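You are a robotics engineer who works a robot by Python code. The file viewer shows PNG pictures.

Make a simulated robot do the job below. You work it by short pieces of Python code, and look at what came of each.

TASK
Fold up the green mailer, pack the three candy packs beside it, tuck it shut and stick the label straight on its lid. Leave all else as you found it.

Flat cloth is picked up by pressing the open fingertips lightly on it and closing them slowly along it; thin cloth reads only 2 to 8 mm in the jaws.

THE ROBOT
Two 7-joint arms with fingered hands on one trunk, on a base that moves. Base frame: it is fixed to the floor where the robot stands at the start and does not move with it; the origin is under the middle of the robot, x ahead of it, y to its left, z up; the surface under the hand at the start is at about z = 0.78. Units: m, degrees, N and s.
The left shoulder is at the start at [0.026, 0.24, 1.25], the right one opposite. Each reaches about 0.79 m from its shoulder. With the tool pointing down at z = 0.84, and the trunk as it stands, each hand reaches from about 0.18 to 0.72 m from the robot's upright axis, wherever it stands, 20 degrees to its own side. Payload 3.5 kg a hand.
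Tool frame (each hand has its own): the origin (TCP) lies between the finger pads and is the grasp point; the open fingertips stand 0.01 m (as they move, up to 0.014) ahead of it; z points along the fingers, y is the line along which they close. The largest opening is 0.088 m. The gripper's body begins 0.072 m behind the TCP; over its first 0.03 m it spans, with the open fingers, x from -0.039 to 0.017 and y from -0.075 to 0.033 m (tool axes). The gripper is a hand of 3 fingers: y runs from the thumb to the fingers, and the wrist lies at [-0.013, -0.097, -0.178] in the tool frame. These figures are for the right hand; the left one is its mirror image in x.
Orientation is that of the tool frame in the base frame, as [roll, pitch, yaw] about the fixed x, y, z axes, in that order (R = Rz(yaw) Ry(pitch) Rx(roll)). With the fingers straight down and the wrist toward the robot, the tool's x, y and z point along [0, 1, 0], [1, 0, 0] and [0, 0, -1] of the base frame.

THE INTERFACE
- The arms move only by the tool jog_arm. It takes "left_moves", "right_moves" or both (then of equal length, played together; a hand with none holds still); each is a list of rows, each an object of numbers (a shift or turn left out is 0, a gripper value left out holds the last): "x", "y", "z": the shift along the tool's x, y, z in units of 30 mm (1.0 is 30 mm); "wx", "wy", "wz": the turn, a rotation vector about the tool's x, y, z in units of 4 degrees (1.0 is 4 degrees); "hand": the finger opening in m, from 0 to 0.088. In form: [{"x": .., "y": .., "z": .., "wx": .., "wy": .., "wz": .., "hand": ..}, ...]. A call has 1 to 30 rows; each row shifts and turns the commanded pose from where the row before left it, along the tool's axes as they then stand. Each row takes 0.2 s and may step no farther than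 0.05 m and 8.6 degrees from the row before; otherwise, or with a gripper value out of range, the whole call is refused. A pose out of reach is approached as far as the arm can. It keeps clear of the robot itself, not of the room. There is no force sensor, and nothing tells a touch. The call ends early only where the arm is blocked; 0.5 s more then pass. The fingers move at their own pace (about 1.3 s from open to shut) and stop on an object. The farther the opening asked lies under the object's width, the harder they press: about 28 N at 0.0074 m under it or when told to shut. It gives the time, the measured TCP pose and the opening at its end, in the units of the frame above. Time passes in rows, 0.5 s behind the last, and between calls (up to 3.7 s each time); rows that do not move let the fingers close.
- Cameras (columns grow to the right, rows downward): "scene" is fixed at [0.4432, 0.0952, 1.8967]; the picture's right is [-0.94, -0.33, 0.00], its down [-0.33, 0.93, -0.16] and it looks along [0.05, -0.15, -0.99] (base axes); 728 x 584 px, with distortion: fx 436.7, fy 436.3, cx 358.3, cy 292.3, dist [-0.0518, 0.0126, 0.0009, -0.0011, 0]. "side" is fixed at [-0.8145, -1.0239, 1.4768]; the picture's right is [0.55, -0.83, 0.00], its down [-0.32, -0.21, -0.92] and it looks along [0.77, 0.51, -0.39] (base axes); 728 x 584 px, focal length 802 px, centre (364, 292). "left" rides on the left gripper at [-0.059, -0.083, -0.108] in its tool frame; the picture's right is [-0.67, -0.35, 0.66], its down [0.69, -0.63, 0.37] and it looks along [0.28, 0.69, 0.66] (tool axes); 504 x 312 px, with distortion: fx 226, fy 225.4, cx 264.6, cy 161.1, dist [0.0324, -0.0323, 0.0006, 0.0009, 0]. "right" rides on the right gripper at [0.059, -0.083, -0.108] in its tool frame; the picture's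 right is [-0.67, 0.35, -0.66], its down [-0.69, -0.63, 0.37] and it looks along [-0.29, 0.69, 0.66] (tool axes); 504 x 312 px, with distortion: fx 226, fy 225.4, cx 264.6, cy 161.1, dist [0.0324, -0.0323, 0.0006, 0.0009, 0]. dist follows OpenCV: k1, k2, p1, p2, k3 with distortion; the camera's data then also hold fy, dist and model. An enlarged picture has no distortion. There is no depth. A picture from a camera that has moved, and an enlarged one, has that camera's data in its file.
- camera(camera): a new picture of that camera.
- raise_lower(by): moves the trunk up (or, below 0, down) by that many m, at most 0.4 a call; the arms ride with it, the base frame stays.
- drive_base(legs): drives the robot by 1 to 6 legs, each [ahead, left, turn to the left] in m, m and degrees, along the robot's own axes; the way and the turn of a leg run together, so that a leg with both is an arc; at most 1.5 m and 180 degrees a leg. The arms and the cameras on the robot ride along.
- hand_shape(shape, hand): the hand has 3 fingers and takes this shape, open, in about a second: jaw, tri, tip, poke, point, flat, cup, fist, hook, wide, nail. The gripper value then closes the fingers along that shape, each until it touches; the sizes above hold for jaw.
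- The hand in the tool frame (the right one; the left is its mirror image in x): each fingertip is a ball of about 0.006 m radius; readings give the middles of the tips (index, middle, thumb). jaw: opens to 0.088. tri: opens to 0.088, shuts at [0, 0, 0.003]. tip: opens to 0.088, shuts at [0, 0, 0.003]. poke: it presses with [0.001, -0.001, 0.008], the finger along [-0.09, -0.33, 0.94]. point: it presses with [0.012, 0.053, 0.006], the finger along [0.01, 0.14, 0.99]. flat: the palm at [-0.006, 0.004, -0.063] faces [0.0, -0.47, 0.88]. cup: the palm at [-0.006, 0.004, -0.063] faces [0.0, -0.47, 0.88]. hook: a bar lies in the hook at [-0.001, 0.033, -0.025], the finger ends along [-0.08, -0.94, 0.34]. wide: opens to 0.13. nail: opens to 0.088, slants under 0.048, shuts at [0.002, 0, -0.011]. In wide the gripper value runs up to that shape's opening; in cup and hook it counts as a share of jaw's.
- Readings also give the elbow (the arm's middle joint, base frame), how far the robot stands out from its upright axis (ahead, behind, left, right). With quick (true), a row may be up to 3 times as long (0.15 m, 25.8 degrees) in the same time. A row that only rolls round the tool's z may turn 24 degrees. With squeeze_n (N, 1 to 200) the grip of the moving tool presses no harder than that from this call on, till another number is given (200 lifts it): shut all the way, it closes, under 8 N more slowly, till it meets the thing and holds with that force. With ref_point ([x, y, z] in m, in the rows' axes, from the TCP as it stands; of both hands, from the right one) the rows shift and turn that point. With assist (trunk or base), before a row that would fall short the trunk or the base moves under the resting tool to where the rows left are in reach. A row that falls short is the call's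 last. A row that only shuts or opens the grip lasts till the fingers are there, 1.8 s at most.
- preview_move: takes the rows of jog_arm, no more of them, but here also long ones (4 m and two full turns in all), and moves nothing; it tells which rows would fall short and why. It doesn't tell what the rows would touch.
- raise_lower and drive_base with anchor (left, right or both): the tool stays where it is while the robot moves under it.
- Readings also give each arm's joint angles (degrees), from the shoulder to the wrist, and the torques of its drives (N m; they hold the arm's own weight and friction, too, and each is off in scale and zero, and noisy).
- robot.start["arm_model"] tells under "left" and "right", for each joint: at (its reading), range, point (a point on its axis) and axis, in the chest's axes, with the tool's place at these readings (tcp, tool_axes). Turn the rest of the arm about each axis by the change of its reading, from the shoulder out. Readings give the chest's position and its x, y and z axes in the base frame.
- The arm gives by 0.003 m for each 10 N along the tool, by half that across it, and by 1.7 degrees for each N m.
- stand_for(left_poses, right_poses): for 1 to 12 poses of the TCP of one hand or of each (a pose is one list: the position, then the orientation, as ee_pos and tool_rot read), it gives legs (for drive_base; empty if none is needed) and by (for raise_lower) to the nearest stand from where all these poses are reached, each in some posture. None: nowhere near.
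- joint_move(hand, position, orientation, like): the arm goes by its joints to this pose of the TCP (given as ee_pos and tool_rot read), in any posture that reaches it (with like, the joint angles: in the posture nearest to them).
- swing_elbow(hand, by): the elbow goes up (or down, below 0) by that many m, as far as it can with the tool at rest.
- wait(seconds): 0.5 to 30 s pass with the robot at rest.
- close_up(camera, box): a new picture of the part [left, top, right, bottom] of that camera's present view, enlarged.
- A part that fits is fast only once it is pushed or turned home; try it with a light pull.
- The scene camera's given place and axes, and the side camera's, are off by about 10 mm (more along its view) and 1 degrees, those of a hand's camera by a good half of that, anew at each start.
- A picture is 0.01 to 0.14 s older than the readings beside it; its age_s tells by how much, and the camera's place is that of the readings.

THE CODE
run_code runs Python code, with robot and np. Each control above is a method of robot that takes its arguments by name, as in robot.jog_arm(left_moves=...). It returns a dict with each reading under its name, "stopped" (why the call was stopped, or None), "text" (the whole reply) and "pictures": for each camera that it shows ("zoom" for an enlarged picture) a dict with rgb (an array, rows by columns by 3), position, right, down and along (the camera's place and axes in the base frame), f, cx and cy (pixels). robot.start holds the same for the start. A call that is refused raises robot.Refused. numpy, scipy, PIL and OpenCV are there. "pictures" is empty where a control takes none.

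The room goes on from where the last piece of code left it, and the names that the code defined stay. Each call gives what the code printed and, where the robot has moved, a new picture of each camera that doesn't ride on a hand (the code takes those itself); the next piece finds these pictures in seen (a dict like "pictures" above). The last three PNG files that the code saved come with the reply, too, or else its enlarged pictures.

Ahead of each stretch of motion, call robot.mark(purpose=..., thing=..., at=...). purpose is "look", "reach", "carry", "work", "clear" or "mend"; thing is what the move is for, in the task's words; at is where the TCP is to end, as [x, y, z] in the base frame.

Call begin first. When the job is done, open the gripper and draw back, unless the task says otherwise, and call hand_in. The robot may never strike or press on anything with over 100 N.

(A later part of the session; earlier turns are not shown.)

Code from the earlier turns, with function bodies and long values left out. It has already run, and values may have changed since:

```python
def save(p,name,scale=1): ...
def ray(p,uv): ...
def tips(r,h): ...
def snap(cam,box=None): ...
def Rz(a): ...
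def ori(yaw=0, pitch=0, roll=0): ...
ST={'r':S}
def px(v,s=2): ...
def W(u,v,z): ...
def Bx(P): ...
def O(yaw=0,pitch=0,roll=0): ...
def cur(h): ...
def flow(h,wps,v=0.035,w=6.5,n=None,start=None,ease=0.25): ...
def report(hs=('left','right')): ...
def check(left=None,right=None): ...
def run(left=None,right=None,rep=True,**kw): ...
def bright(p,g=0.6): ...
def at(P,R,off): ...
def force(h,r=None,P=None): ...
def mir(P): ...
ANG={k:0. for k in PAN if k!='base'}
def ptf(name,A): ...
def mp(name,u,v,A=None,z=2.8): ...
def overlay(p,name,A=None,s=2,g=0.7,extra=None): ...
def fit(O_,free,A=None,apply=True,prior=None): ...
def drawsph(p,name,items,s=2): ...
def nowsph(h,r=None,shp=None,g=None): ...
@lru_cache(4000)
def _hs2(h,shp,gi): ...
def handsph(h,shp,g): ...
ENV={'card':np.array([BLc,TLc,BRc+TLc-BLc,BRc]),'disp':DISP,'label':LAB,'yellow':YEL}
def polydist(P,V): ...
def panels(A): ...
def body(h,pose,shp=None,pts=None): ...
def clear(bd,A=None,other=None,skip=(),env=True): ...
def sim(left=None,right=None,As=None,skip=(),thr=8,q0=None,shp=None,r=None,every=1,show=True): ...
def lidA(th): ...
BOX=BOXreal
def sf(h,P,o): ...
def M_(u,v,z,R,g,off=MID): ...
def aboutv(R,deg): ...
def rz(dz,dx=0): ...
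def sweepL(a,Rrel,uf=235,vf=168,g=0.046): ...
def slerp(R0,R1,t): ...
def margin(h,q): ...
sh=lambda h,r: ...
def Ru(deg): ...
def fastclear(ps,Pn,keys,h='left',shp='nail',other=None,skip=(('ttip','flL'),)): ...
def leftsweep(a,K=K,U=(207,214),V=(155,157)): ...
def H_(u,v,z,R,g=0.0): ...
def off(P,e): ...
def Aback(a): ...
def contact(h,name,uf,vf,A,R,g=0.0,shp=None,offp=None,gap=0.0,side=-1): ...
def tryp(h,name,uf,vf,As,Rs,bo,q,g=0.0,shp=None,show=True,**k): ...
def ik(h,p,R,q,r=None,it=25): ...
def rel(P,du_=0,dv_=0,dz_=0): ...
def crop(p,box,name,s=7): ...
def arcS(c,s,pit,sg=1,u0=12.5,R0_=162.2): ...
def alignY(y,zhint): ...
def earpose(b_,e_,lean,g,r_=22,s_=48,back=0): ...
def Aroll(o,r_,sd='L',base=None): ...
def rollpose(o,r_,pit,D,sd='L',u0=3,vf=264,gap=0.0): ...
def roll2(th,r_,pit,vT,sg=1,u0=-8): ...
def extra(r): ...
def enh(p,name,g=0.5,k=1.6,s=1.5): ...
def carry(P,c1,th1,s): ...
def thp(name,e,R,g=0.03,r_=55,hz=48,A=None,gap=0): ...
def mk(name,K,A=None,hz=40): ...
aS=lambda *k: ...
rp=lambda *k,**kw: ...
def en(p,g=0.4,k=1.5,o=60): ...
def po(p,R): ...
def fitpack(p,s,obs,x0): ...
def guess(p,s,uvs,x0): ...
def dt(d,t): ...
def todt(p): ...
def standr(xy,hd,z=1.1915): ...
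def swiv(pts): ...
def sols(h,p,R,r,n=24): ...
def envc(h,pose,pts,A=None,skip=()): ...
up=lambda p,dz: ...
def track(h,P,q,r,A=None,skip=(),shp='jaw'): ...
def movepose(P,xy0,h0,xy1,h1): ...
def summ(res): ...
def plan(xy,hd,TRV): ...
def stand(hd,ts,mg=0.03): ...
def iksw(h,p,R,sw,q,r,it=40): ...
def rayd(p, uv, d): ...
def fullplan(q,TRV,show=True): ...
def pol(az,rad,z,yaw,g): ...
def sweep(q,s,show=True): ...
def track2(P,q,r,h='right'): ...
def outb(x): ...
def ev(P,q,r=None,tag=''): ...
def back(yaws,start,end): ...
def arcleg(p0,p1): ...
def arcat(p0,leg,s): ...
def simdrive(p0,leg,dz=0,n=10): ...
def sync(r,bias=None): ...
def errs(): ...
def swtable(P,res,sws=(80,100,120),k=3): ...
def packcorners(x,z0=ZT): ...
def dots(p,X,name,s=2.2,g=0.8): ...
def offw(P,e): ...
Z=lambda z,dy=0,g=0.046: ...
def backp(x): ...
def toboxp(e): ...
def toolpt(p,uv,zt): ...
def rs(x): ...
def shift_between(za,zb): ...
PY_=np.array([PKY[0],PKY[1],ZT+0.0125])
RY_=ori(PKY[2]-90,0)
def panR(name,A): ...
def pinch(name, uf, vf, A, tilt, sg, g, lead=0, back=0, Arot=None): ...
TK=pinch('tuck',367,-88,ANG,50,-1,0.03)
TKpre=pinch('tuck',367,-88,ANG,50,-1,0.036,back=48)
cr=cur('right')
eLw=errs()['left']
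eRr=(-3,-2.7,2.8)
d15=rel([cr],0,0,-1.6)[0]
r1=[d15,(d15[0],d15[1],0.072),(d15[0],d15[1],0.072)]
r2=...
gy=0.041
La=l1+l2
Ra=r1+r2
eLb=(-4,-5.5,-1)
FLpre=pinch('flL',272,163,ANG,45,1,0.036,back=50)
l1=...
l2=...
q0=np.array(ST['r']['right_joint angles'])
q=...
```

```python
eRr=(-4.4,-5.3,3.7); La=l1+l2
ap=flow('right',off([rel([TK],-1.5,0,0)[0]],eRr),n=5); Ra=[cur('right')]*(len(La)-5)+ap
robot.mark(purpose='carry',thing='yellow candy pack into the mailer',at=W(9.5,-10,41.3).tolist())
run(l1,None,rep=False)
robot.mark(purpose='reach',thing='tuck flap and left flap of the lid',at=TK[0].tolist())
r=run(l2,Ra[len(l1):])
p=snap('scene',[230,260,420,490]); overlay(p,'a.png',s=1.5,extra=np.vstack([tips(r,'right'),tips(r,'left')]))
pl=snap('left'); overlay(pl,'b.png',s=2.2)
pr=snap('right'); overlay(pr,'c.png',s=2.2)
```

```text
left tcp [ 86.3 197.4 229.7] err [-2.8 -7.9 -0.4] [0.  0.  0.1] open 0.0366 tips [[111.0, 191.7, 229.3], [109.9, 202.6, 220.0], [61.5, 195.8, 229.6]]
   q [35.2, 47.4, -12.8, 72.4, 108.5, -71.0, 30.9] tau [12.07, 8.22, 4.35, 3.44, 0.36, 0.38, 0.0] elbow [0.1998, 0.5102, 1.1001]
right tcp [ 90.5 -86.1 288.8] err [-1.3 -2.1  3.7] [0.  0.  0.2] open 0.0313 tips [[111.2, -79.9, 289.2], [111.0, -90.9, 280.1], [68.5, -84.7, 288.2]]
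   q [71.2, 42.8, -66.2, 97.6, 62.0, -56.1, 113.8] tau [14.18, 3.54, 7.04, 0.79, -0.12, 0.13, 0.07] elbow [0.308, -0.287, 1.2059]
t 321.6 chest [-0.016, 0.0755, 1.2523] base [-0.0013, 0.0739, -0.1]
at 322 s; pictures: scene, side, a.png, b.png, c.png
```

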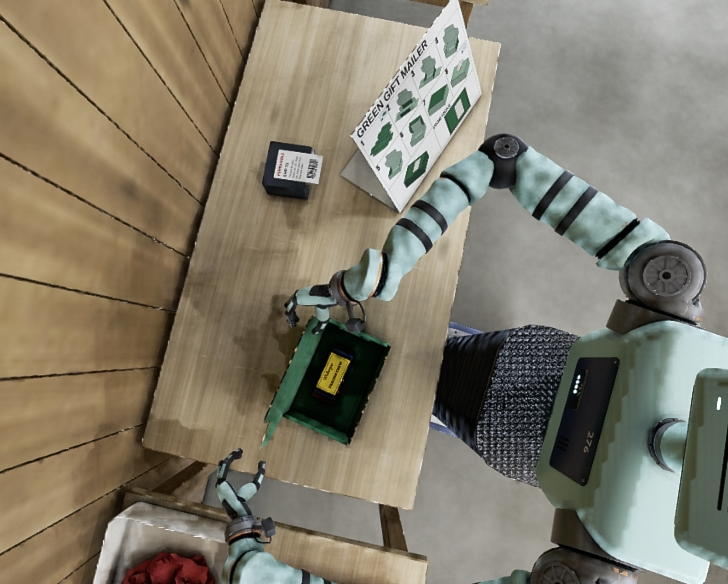

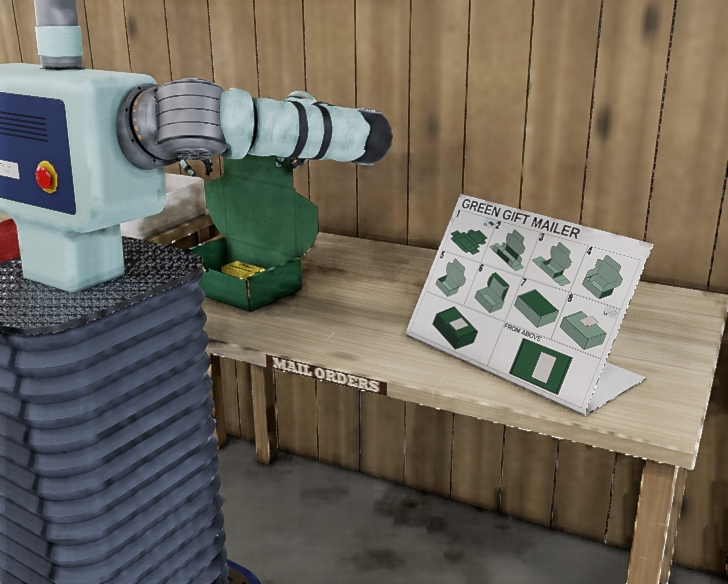

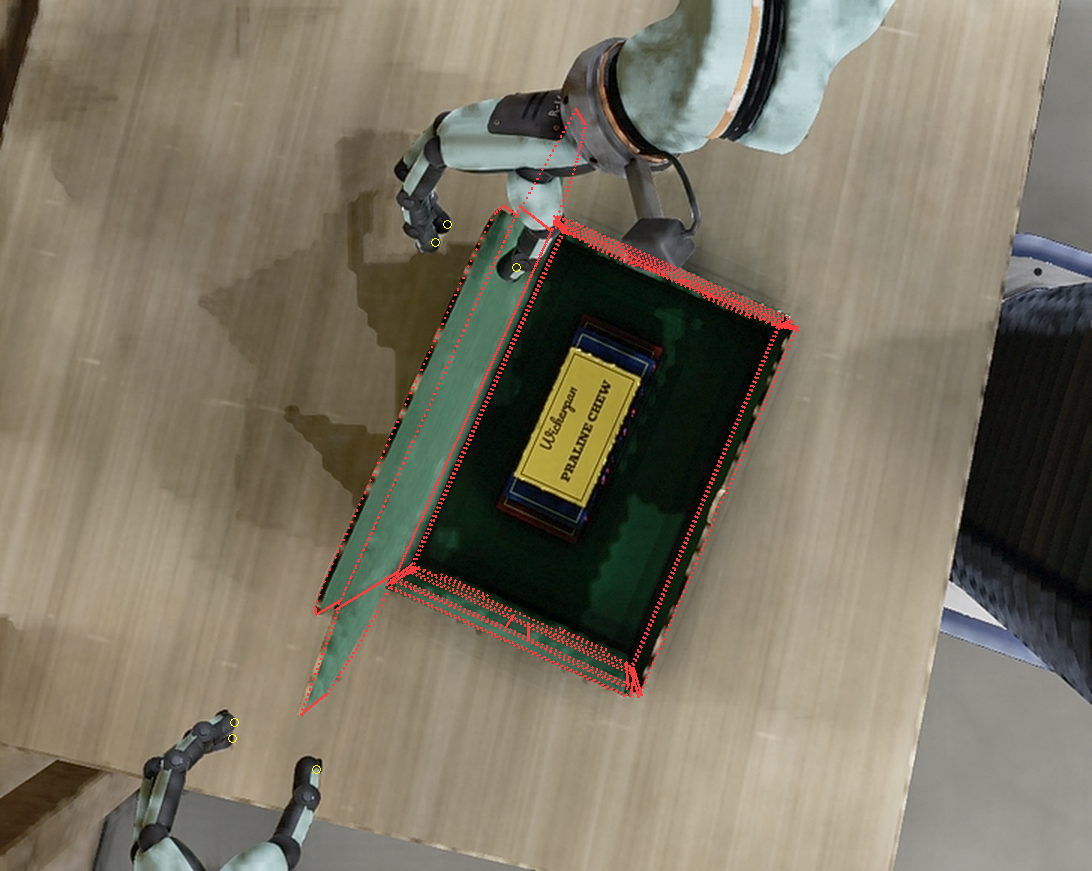

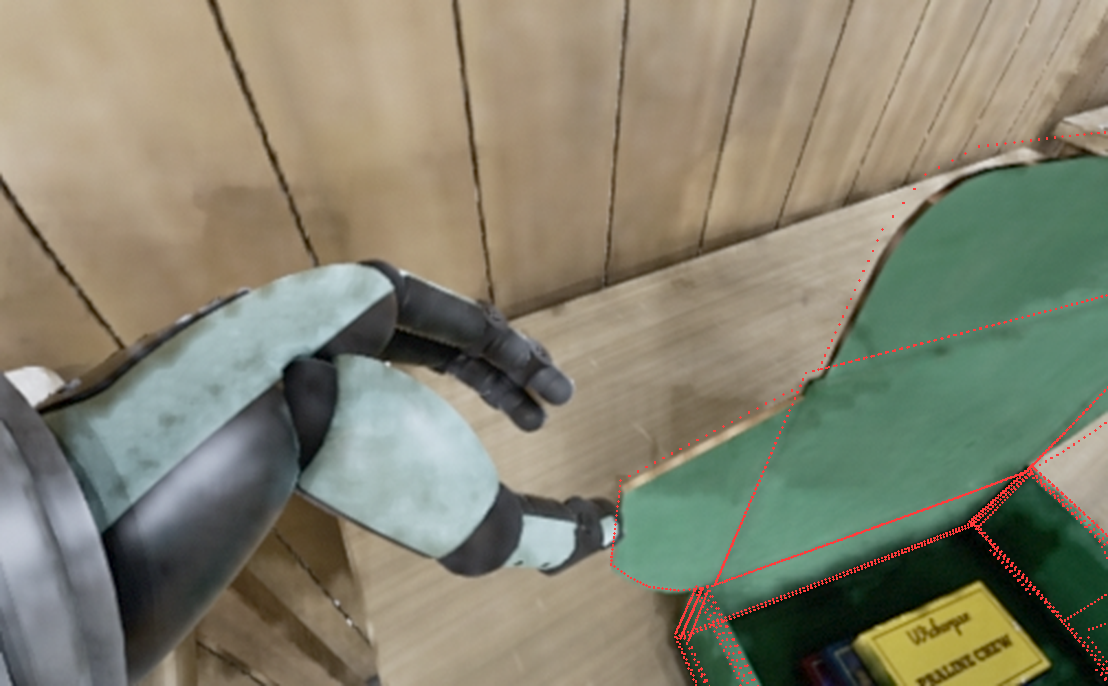

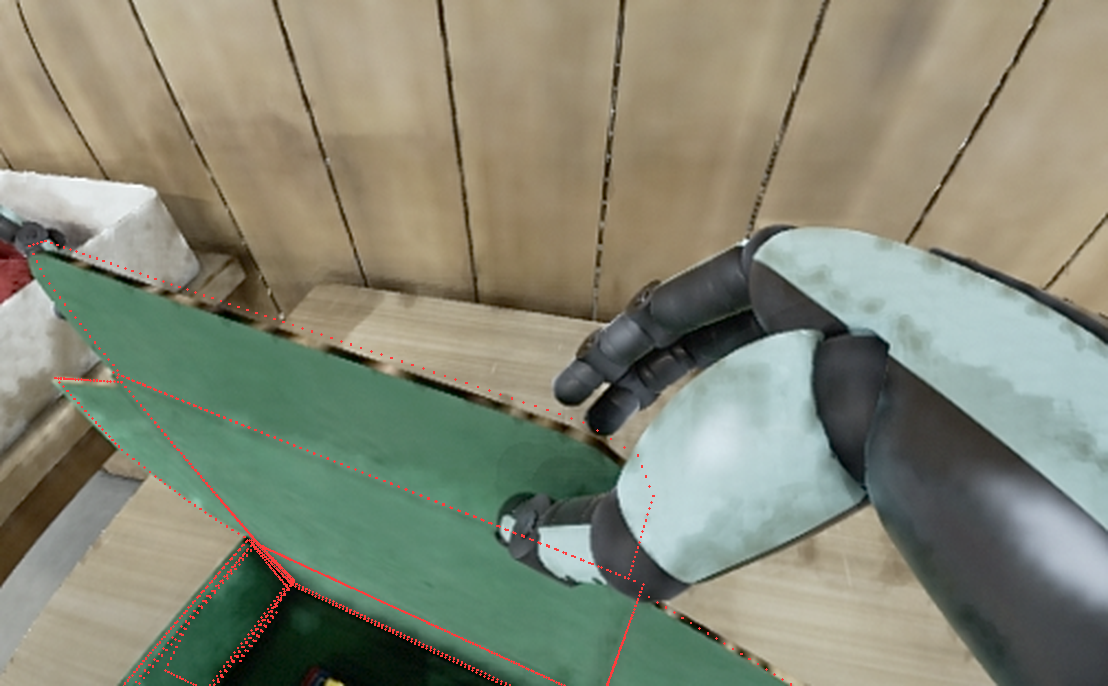

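```python
def onpanel(p,uvs,name,s,A=None,z=2.8):
    Rp,t=ptf(name,A or ANG); out=[]
    for uv in uvs:
        o=Rp.T@(Bx(np.array(p['position']))-t); d=Rp.T@Rz(-BOX['th'])@ray(p,px(uv,s))[0]; out.append((o+d*(z-o[2])/d[2])[:2])
    return np.round(out,1).tolist()
print('R top edge',onpanel(pr,[(100,272),(300,343),(520,420),(615,462)],'tuck',2.2))
print('L',onpanel(pl,[(1100,158),(1000,170),(945,195),(900,240),(828,377),(808,385),(623,492),(612,563)],'lid',2.2))
ps=snap('side',[190,140,340,280]); overlay(ps,'a.png',s=1.4)
```

```text
R top edge [[381.5, 69.7], [380.6, -7.3], [380.0, -74.5], [376.3, -100.1]]
L [[379.6, 36.0], [380.0, 77.9], [375.1, 94.0], [363.3, 102.5], [311.5, 104.8], [310.0, 112.3], [276.7, 177.8], [224.0, 179.1]]
at 322 s; pictures: a.png
```

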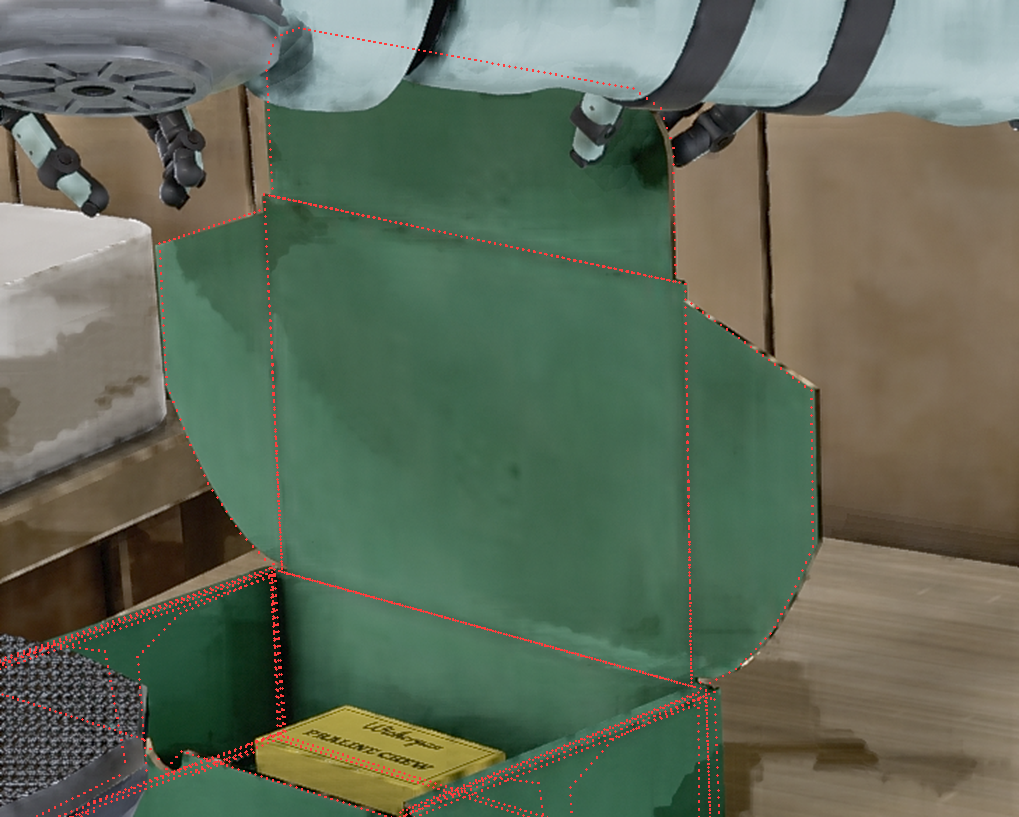

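```python
O_=[(pl,2.2,(808,385),('lid',311,116)),(pl,2.2,(623,492),('flL',287,180.2)),(pl,2.2,(612,563),('flL',227,180.6)),(pl,2.2,(828,377),('lid',317,111)),
    (pr,2.2,(58,380),('flL',287,180.2)),(ps,1.4,(814,390),('flR',287,-180.2)),(ps,1.4,(818,543),('flR',227,-180.6)),(ps,1.4,(685,283),('lid',317,-116)),(ps,1.4,(158,245),('flL',287,180.2))]
B=fit(O_,['lid','flL','flR'],apply=False)
for l in (-1.4,-0.5,0.3): print(l,onpanel(pr,[(100,272),(300,343),(520,420)],'tuck',2.2,dict(ANG,lid=l)),onpanel(pl,[(1100,158),(1000,170),(828,377)],'lid',2.2,dict(ANG,lid=l)))
```

```text
{'lid': (-0.5, 0.1), 'flL': (0.0, 0.3), 'flR': (-2.5, 0.6)} res mm [2.4, 3.5, 0.9, 2.0, 3.3, 0.3, 0.5, 2.0, 0.6]
-1.4 [[381.6, 69.5], [380.8, -7.5], [380.1, -74.6]] [[379.6, 36.2], [380.1, 78.1], [311.6, 104.9]]
-0.5 [[386.7, 60.2], [385.9, -12.8], [385.2, -76.4]] [[381.7, 43.8], [382.1, 84.0], [315.0, 108.2]]
0.3 [[391.5, 51.5], [390.7, -17.8], [390.0, -78.2]] [[383.6, 50.6], [384.1, 89.3], [318.1, 111.4]]
at 322 s; pictures: none, as the robot has not moved
```

```python
ANG.update(lid=-0.2,flL=0,flR=-1); eRr=(-1.8,-2.3,3.5)
def tk(ph,hr,g=0.0,dz=0,back=0): return rel([pinch('tuck',366,-87,dict(ANG,tuck=ph),50,-1,g,back=back,Arot=dict(ANG,tuck=hr))],0,0,dz)[0]
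s0=off([tk(0,0,0.03)],eRr)[0]
K=[(5,12,-1),(13,26,-1.5),(25,39,-1.5),(38,50,-1),(52,57,0),(66,63,0),(80,68,0),(94,73,0),(110,78,0)]
F=flow('right',off([tk(a,b_,0.0,dz) for a,b_,dz in K],eRr),start=(s0[0],s0[1],0.0),v=0.012,w=6.5)
P=[s0,(s0[0],s0[1],0.0)]; print(len(F),check(None,P+F))
robot.mark(purpose='work',thing='tuck flap of the lid, fold it',at=F[-1][0].tolist())
run(None,P,rep=False,squeeze_n=15)
r=run(None,F); print(force('right'))
A3=dict(ANG,tuck=110)
p=snap('scene',[230,260,420,490]); overlay(p,'a.png',A3,s=1.5)
pl=snap('left'); overlay(pl,'b.png',A3,s=2.2)
ps=snap('side',[190,140,340,320]); overlay(ps,'c.png',A3,s=1.4)
```

```text
15 True
right tcp [ 32.5 -88.9 226.8] err [-5.4 -2.9  8.7] [ 0.6 -1.4 -0. ] open 0.0 tips [[33.9, -84.6, 228.0], [42.2, -90.6, 231.6], [33.0, -89.3, 217.1]]
   q [37.2, 28.4, -70.8, 87.4, -80.6, -65.9, 164.2] tau [4.16, 2.6, 0.0, -1.39, 1.54, 1.71, 0.02] elbow [0.213, -0.2661, 1.0329]
t 328.1 chest [-0.0189, 0.0754, 1.2538] base [-0.0013, 0.0739, -0.1]
[  2.9   2.2 -14.9]
at 328 s; pictures: scene, side, a.png, b.png, c.png
```

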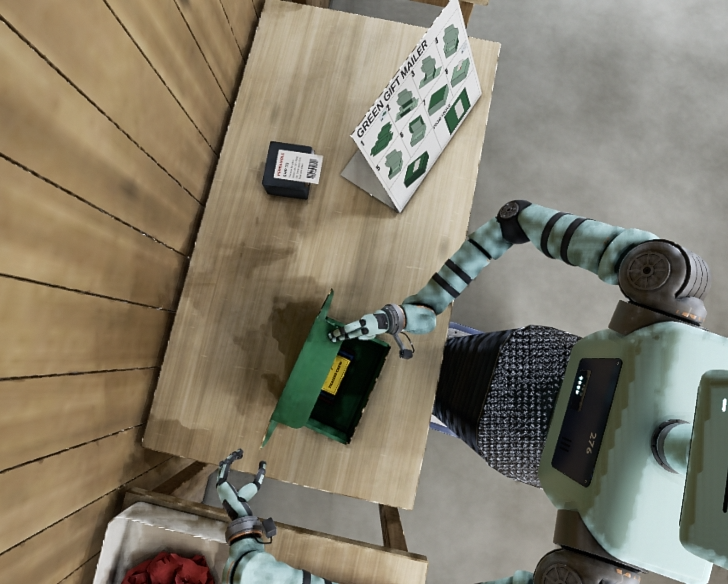

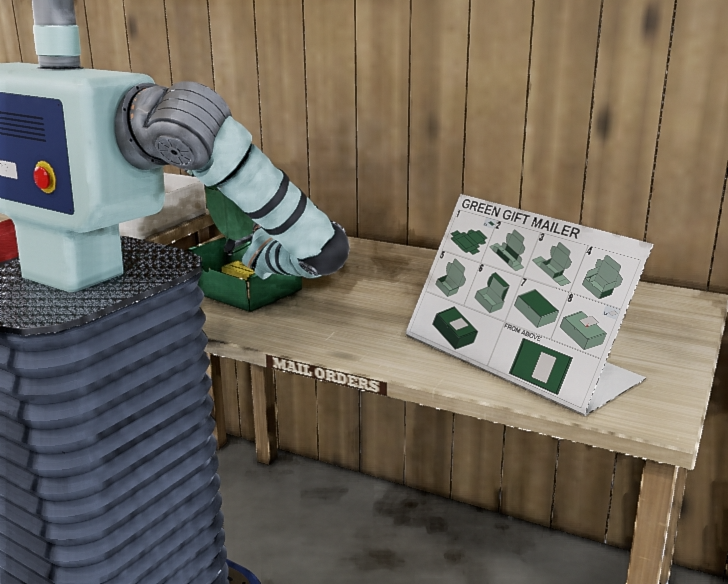

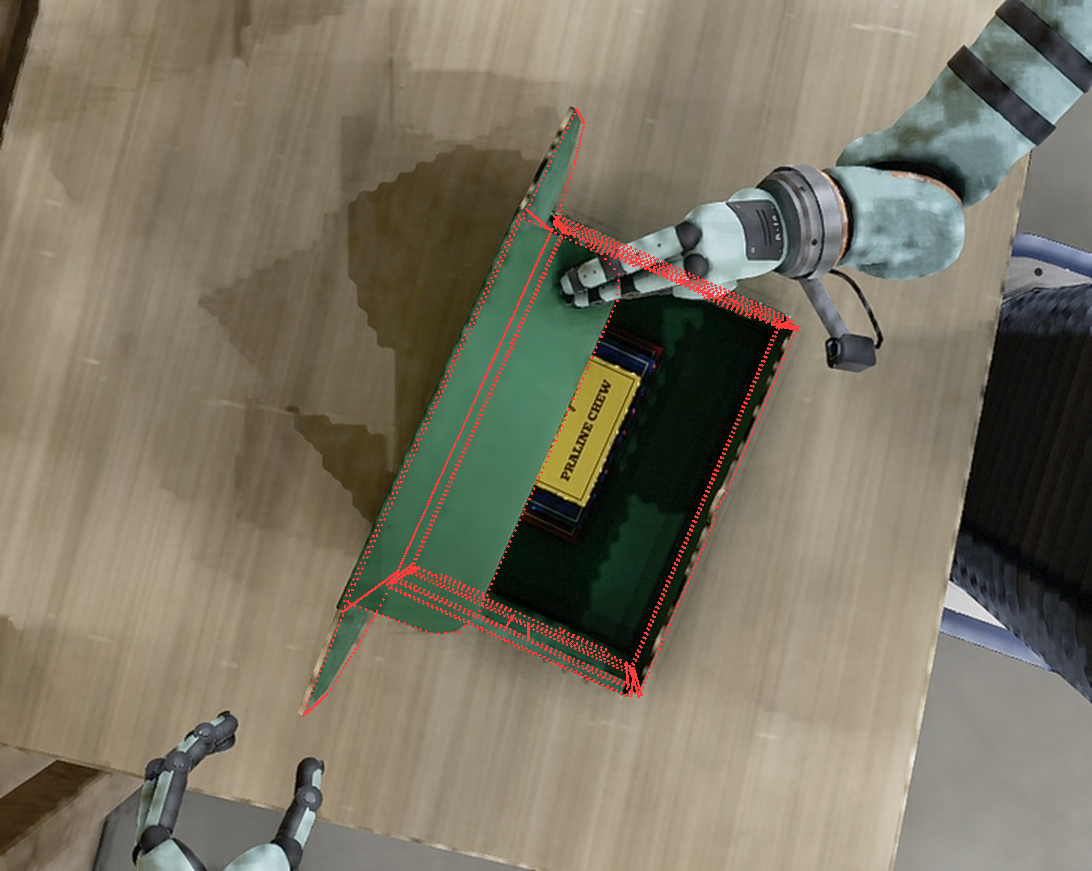

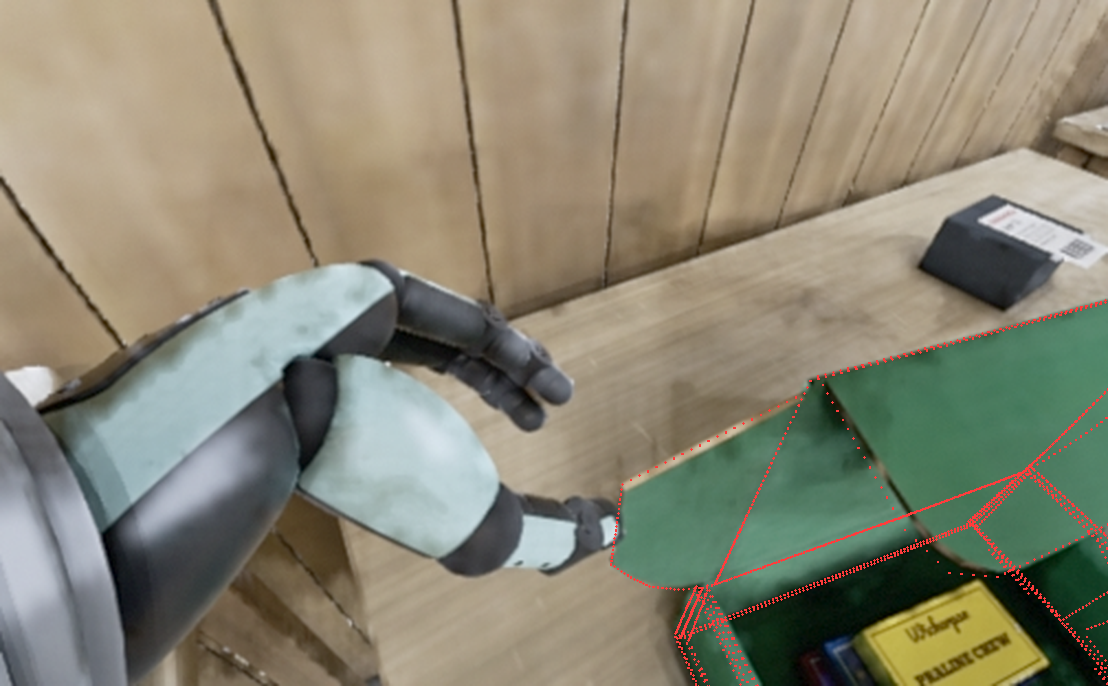

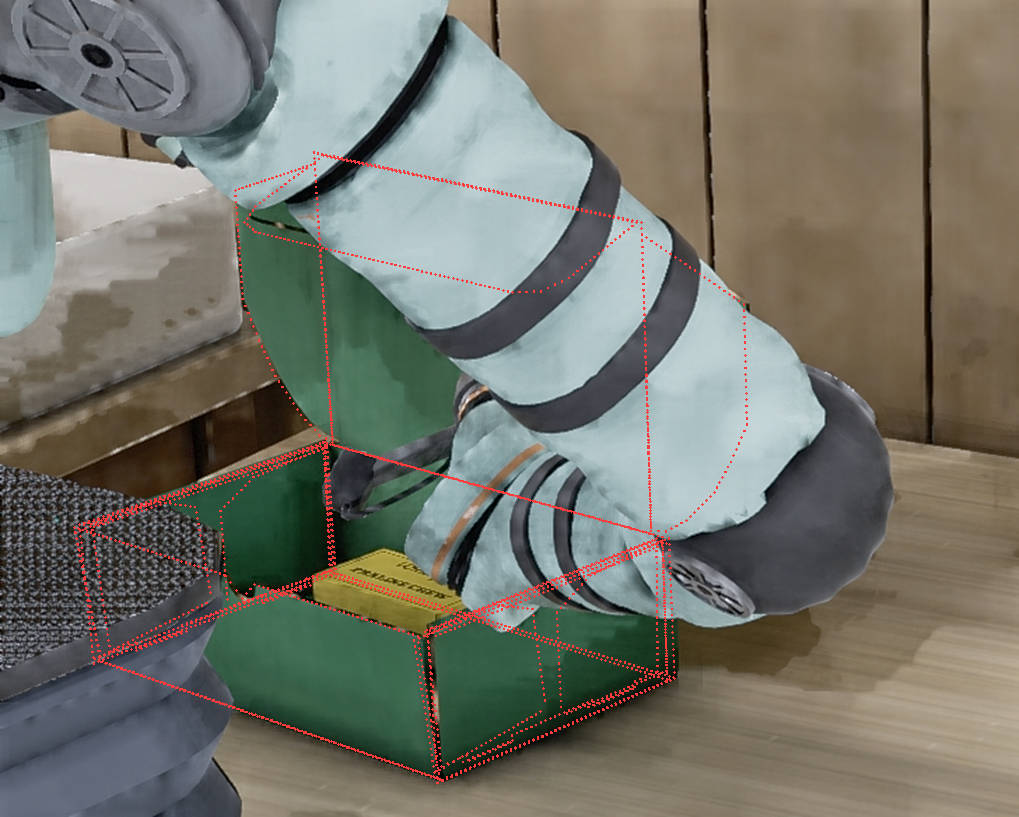

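```python
ENV.pop('yellow',None)
p=snap('scene'); save(p,'a.png',1.6)
p2=snap('side',[230,150,480,350]); save(p2,'b.png',1.4)
p3=snap('scene',[220,200,460,400]); overlay(p3,'c.png',dict(ANG,tuck=109),s=1.5)
report()
```

```text
left tcp [ 86.9 198.1 229.2] err [-2.3 -7.1 -0.9] [ 0.  -0.1  0.2] open 0.0366 tips [[111.5, 192.4, 228.9], [110.4, 203.4, 219.5], [62.1, 196.6, 229.0]]
   q [35.4, 47.1, -12.9, 71.7, 108.5, -71.1, 30.4] tau [13.22, 7.35, 4.23, 3.01, 0.39, 0.33, -0.02] elbow [0.2013, 0.5081, 1.0995]
right tcp [ 32.5 -88.9 226.8] err [-5.4 -2.9  8.7] [ 0.6 -1.4 -0. ] open 0.0 tips [[33.9, -84.6, 228.0], [42.2, -90.6, 231.6], [33.0, -89.3, 217.1]]
   q [37.2, 28.4, -70.8, 87.4, -80.6, -65.9, 164.2] tau [4.16, 2.6, 0.0, -1.39, 1.54, 1.71, 0.02] elbow [0.213, -0.2661, 1.0329]
t 328.1 chest [-0.0189, 0.0754, 1.2538] base [-0.0013, 0.0739, -0.1]
at 328 s; pictures: a.png, b.png, c.png
```

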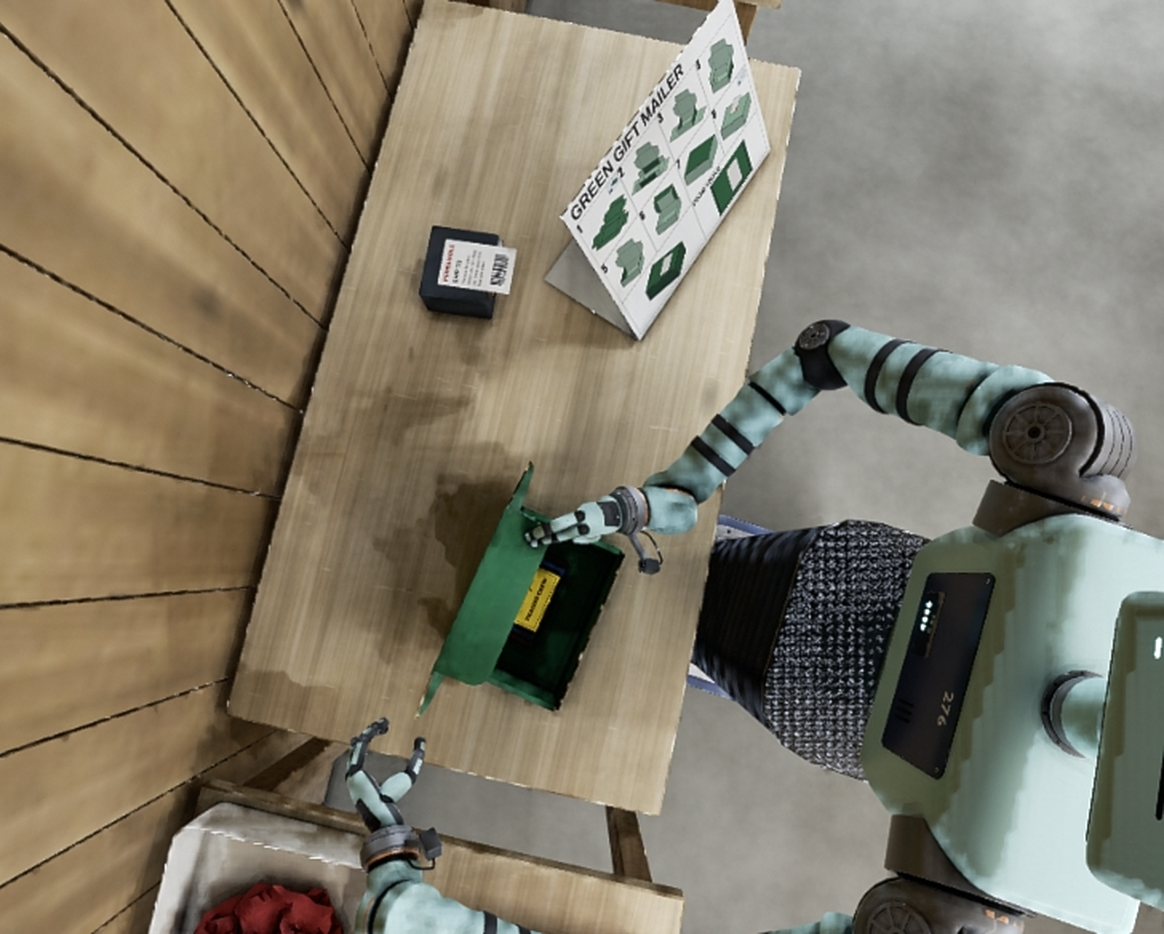

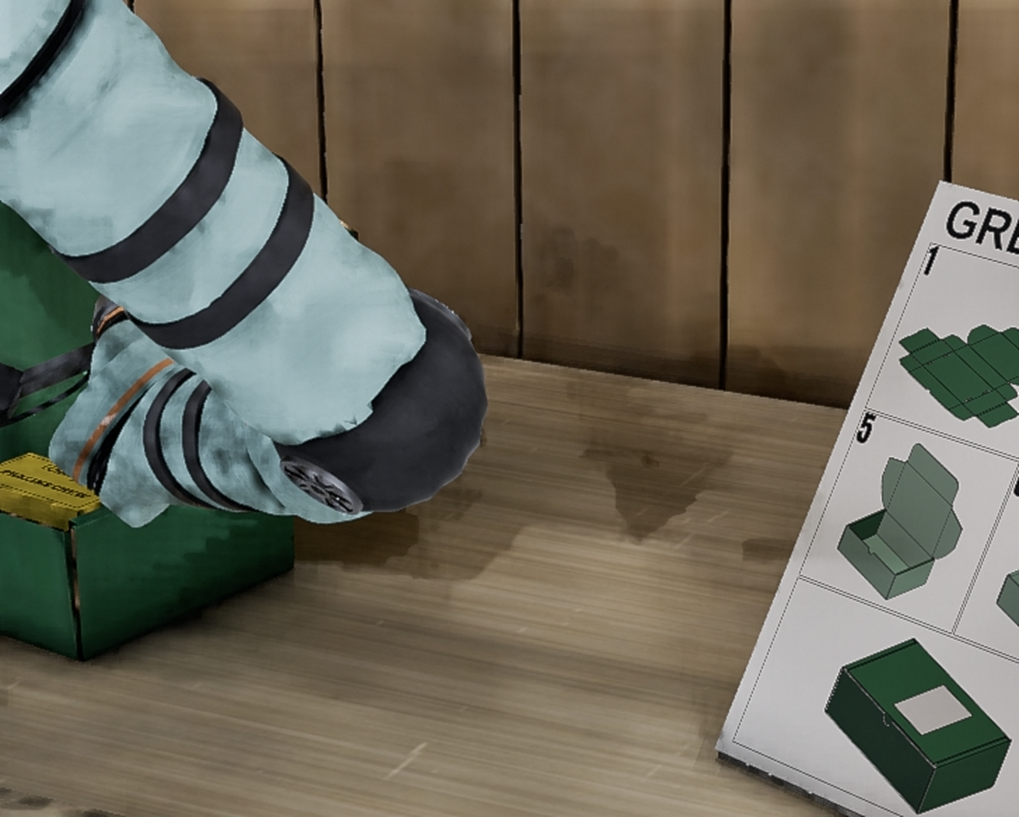

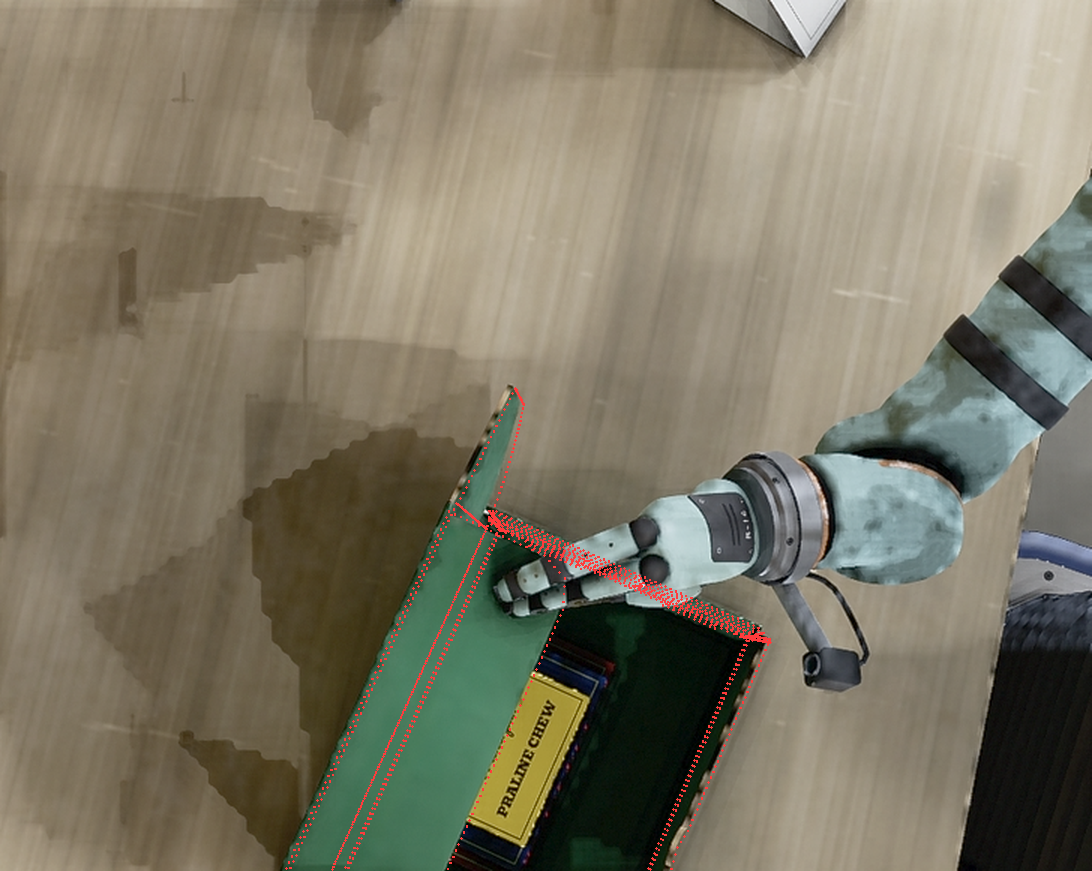

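```python
p=snap('side',[395,150,728,400]); save(bright(p,0.8),'a.png',1.7)
p=snap('scene',[395,0,500,200]); save(p,'b.png',1.6)
```

```text
at 328 s; pictures: a.png, b.png
```

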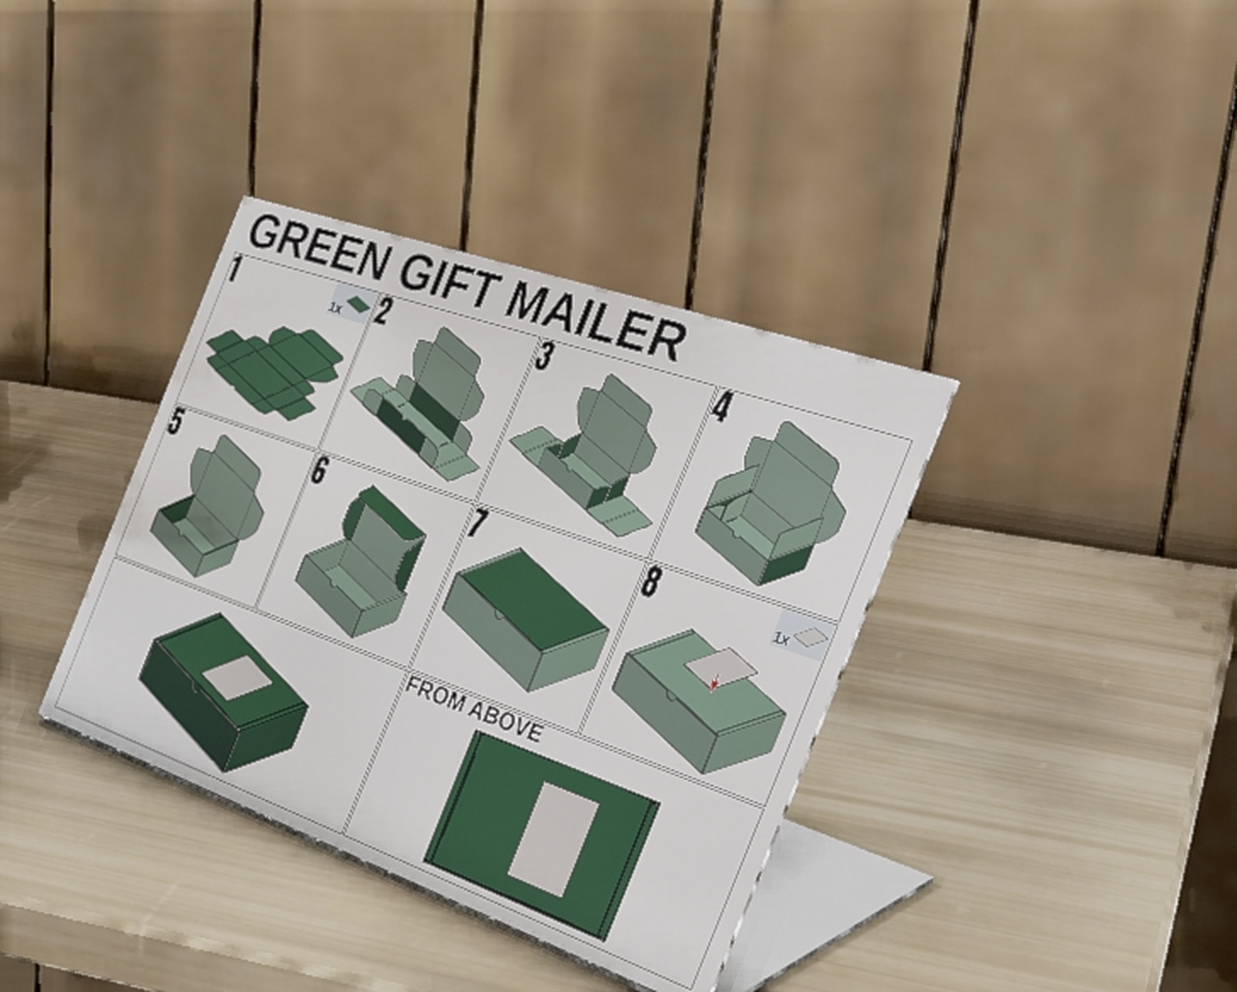

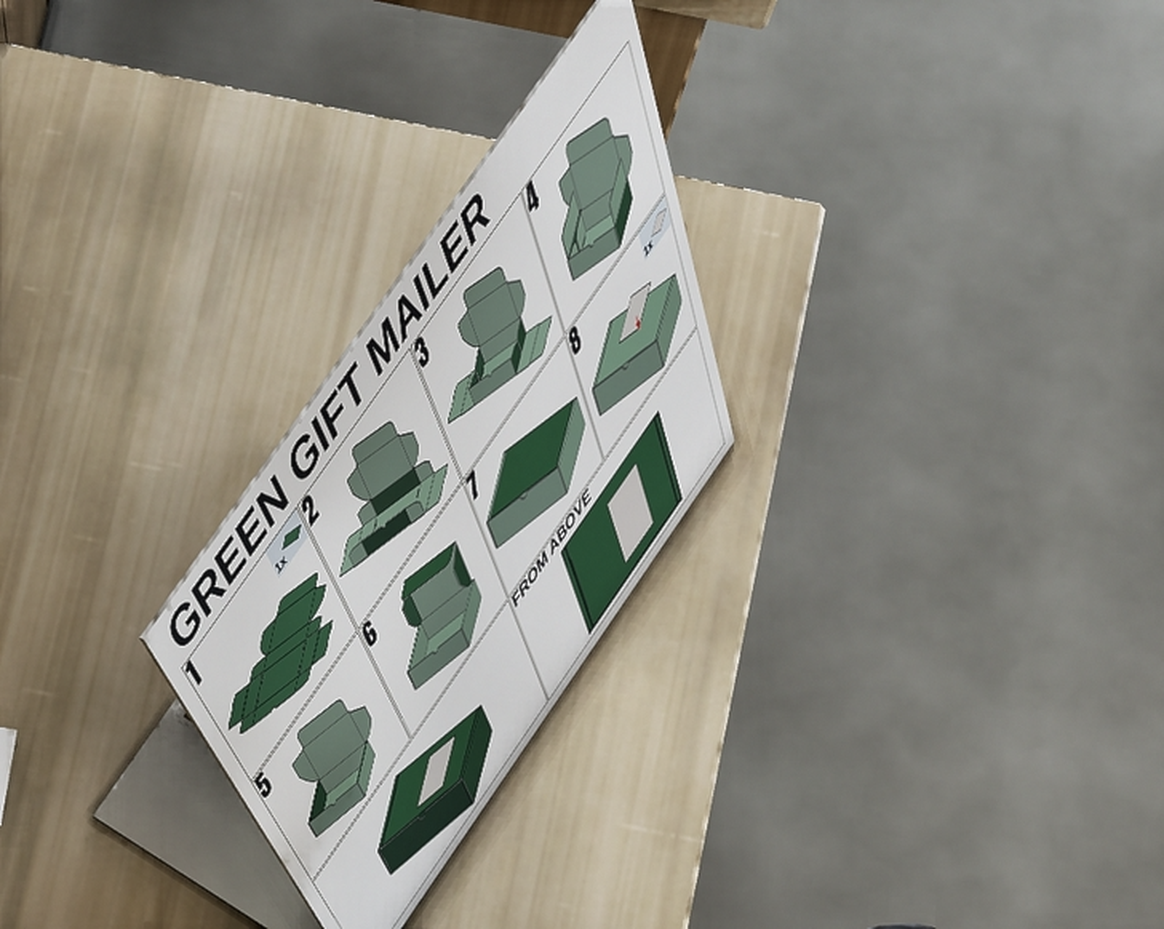

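```python
p=snap('side',[495,335,600,420]); save(bright(p,0.8),'a.png',1.6); pc=p; print(p['rgb'].shape)
```

```text
(584, 728, 3)
at 328 s; pictures: a.png
```

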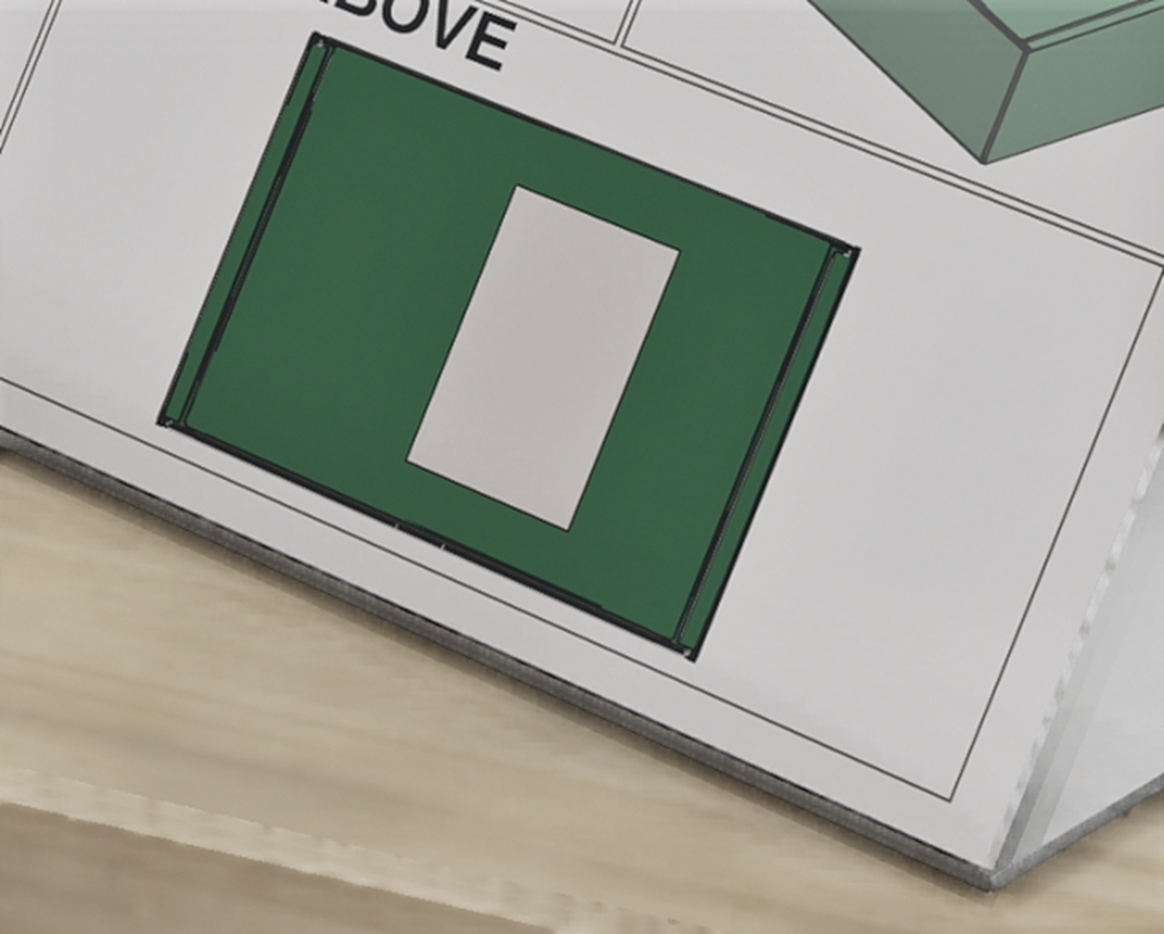

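```python
import cv2
src=np.float32([[314,33],[860,249],[695,661],[157,424]])
dst=np.float32([[83,128.4],[83,-128.4],[-83,-128.4],[-83,128.4]])
H=cv2.getPerspectiveTransform(src,dst)
L=cv2.perspectiveTransform(np.float32([[[516,185],[680,251],[569,531],[406,460],[397,526],[442,547]]]),H)[0]
print(np.round(L,1), L[:4].mean(0))
```

```text
[[ 57.1  18.4]
 [ 57.2 -58.3]
 [-57.1 -58.8]
 [-57.   18.3]
 [-81.7  11.1]
 [-82.1 -10.5]] [  0.03989315 -20.11377   ]
at 328 s; pictures: none, as the robot has not moved
```

```python
LABT=(0.0,-20.0)
eRr=np.array([-1.8,-2.3,3.5])
A50=dict(ANG,tuck=51)
preR=pinch('flR',272,-163,ANG,45,-1,0.036,back=42)
w1=off([tk(95,74),tk(80,66)],eRr)
P1=flow('right',w1,v=0.02,w=5)
w2=off([tk(64,57,0.026,back=6),tk(54,46,0.036,back=45),],eRr)+off([preR],eRr)
w2[1]=rel([w2[1]],0,-12,0)[0]
P=flow('right',w1+w2,v=0.03,w=6)
for x in P: print(np.round(Bx(x[0]),1),round(x[2],3))
As=[dict(ANG,tuck=t) for t in np.interp(np.arange(len(P)),[0,3,6,8],[104,85,60,51])]
sim(right=off(P,-eRr),As=As,skip=[('r','*','table')],thr=12); check(right=P)
```

```text
[ 35.3 -86.  230. ] 0.0
[ 35.6 -86.  237.1] 0.0
[ 36.1 -86.  243.3] 0.0
[ 36.4 -87.1 251. ] 0.013
[ 36.6 -90.5 260.7] 0.027
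[  27.1 -109.2  279.1] 0.032
[  21.  -129.3  288.5] 0.036
[  22.5 -142.6  288.3] 0.036
[  25.  -155.3  286.9] 0.036
[  29.2 -166.5  283.7] 0.036
[  35.1 -175.8  278.1] 0.036
[  42.8 -182.7  270.2] 0.036
[  52.  -187.5  260.2] 0.036
[  62.4 -190.5  248.5] 0.036
[  73.9 -191.8  235.1] 0.036
[  86.8 -191.8  220. ] 0.036
0  R ttip/tuck:-7
1  R ttip/tuck:-6
2  R thumb/tuck:-5
3  R thumb/tuck:-8
4  R thumb/tuck:-4
5  R ttip/tuck:4
{'left': [37.0, 47.0, -13.0, 68.0, 110.0, -72.0, 28.0], 'right': [62.0, 58.0, -74.0, 100.0, 51.0, -29.0, 107.0]}
at 328 s; pictures: scene, side
```

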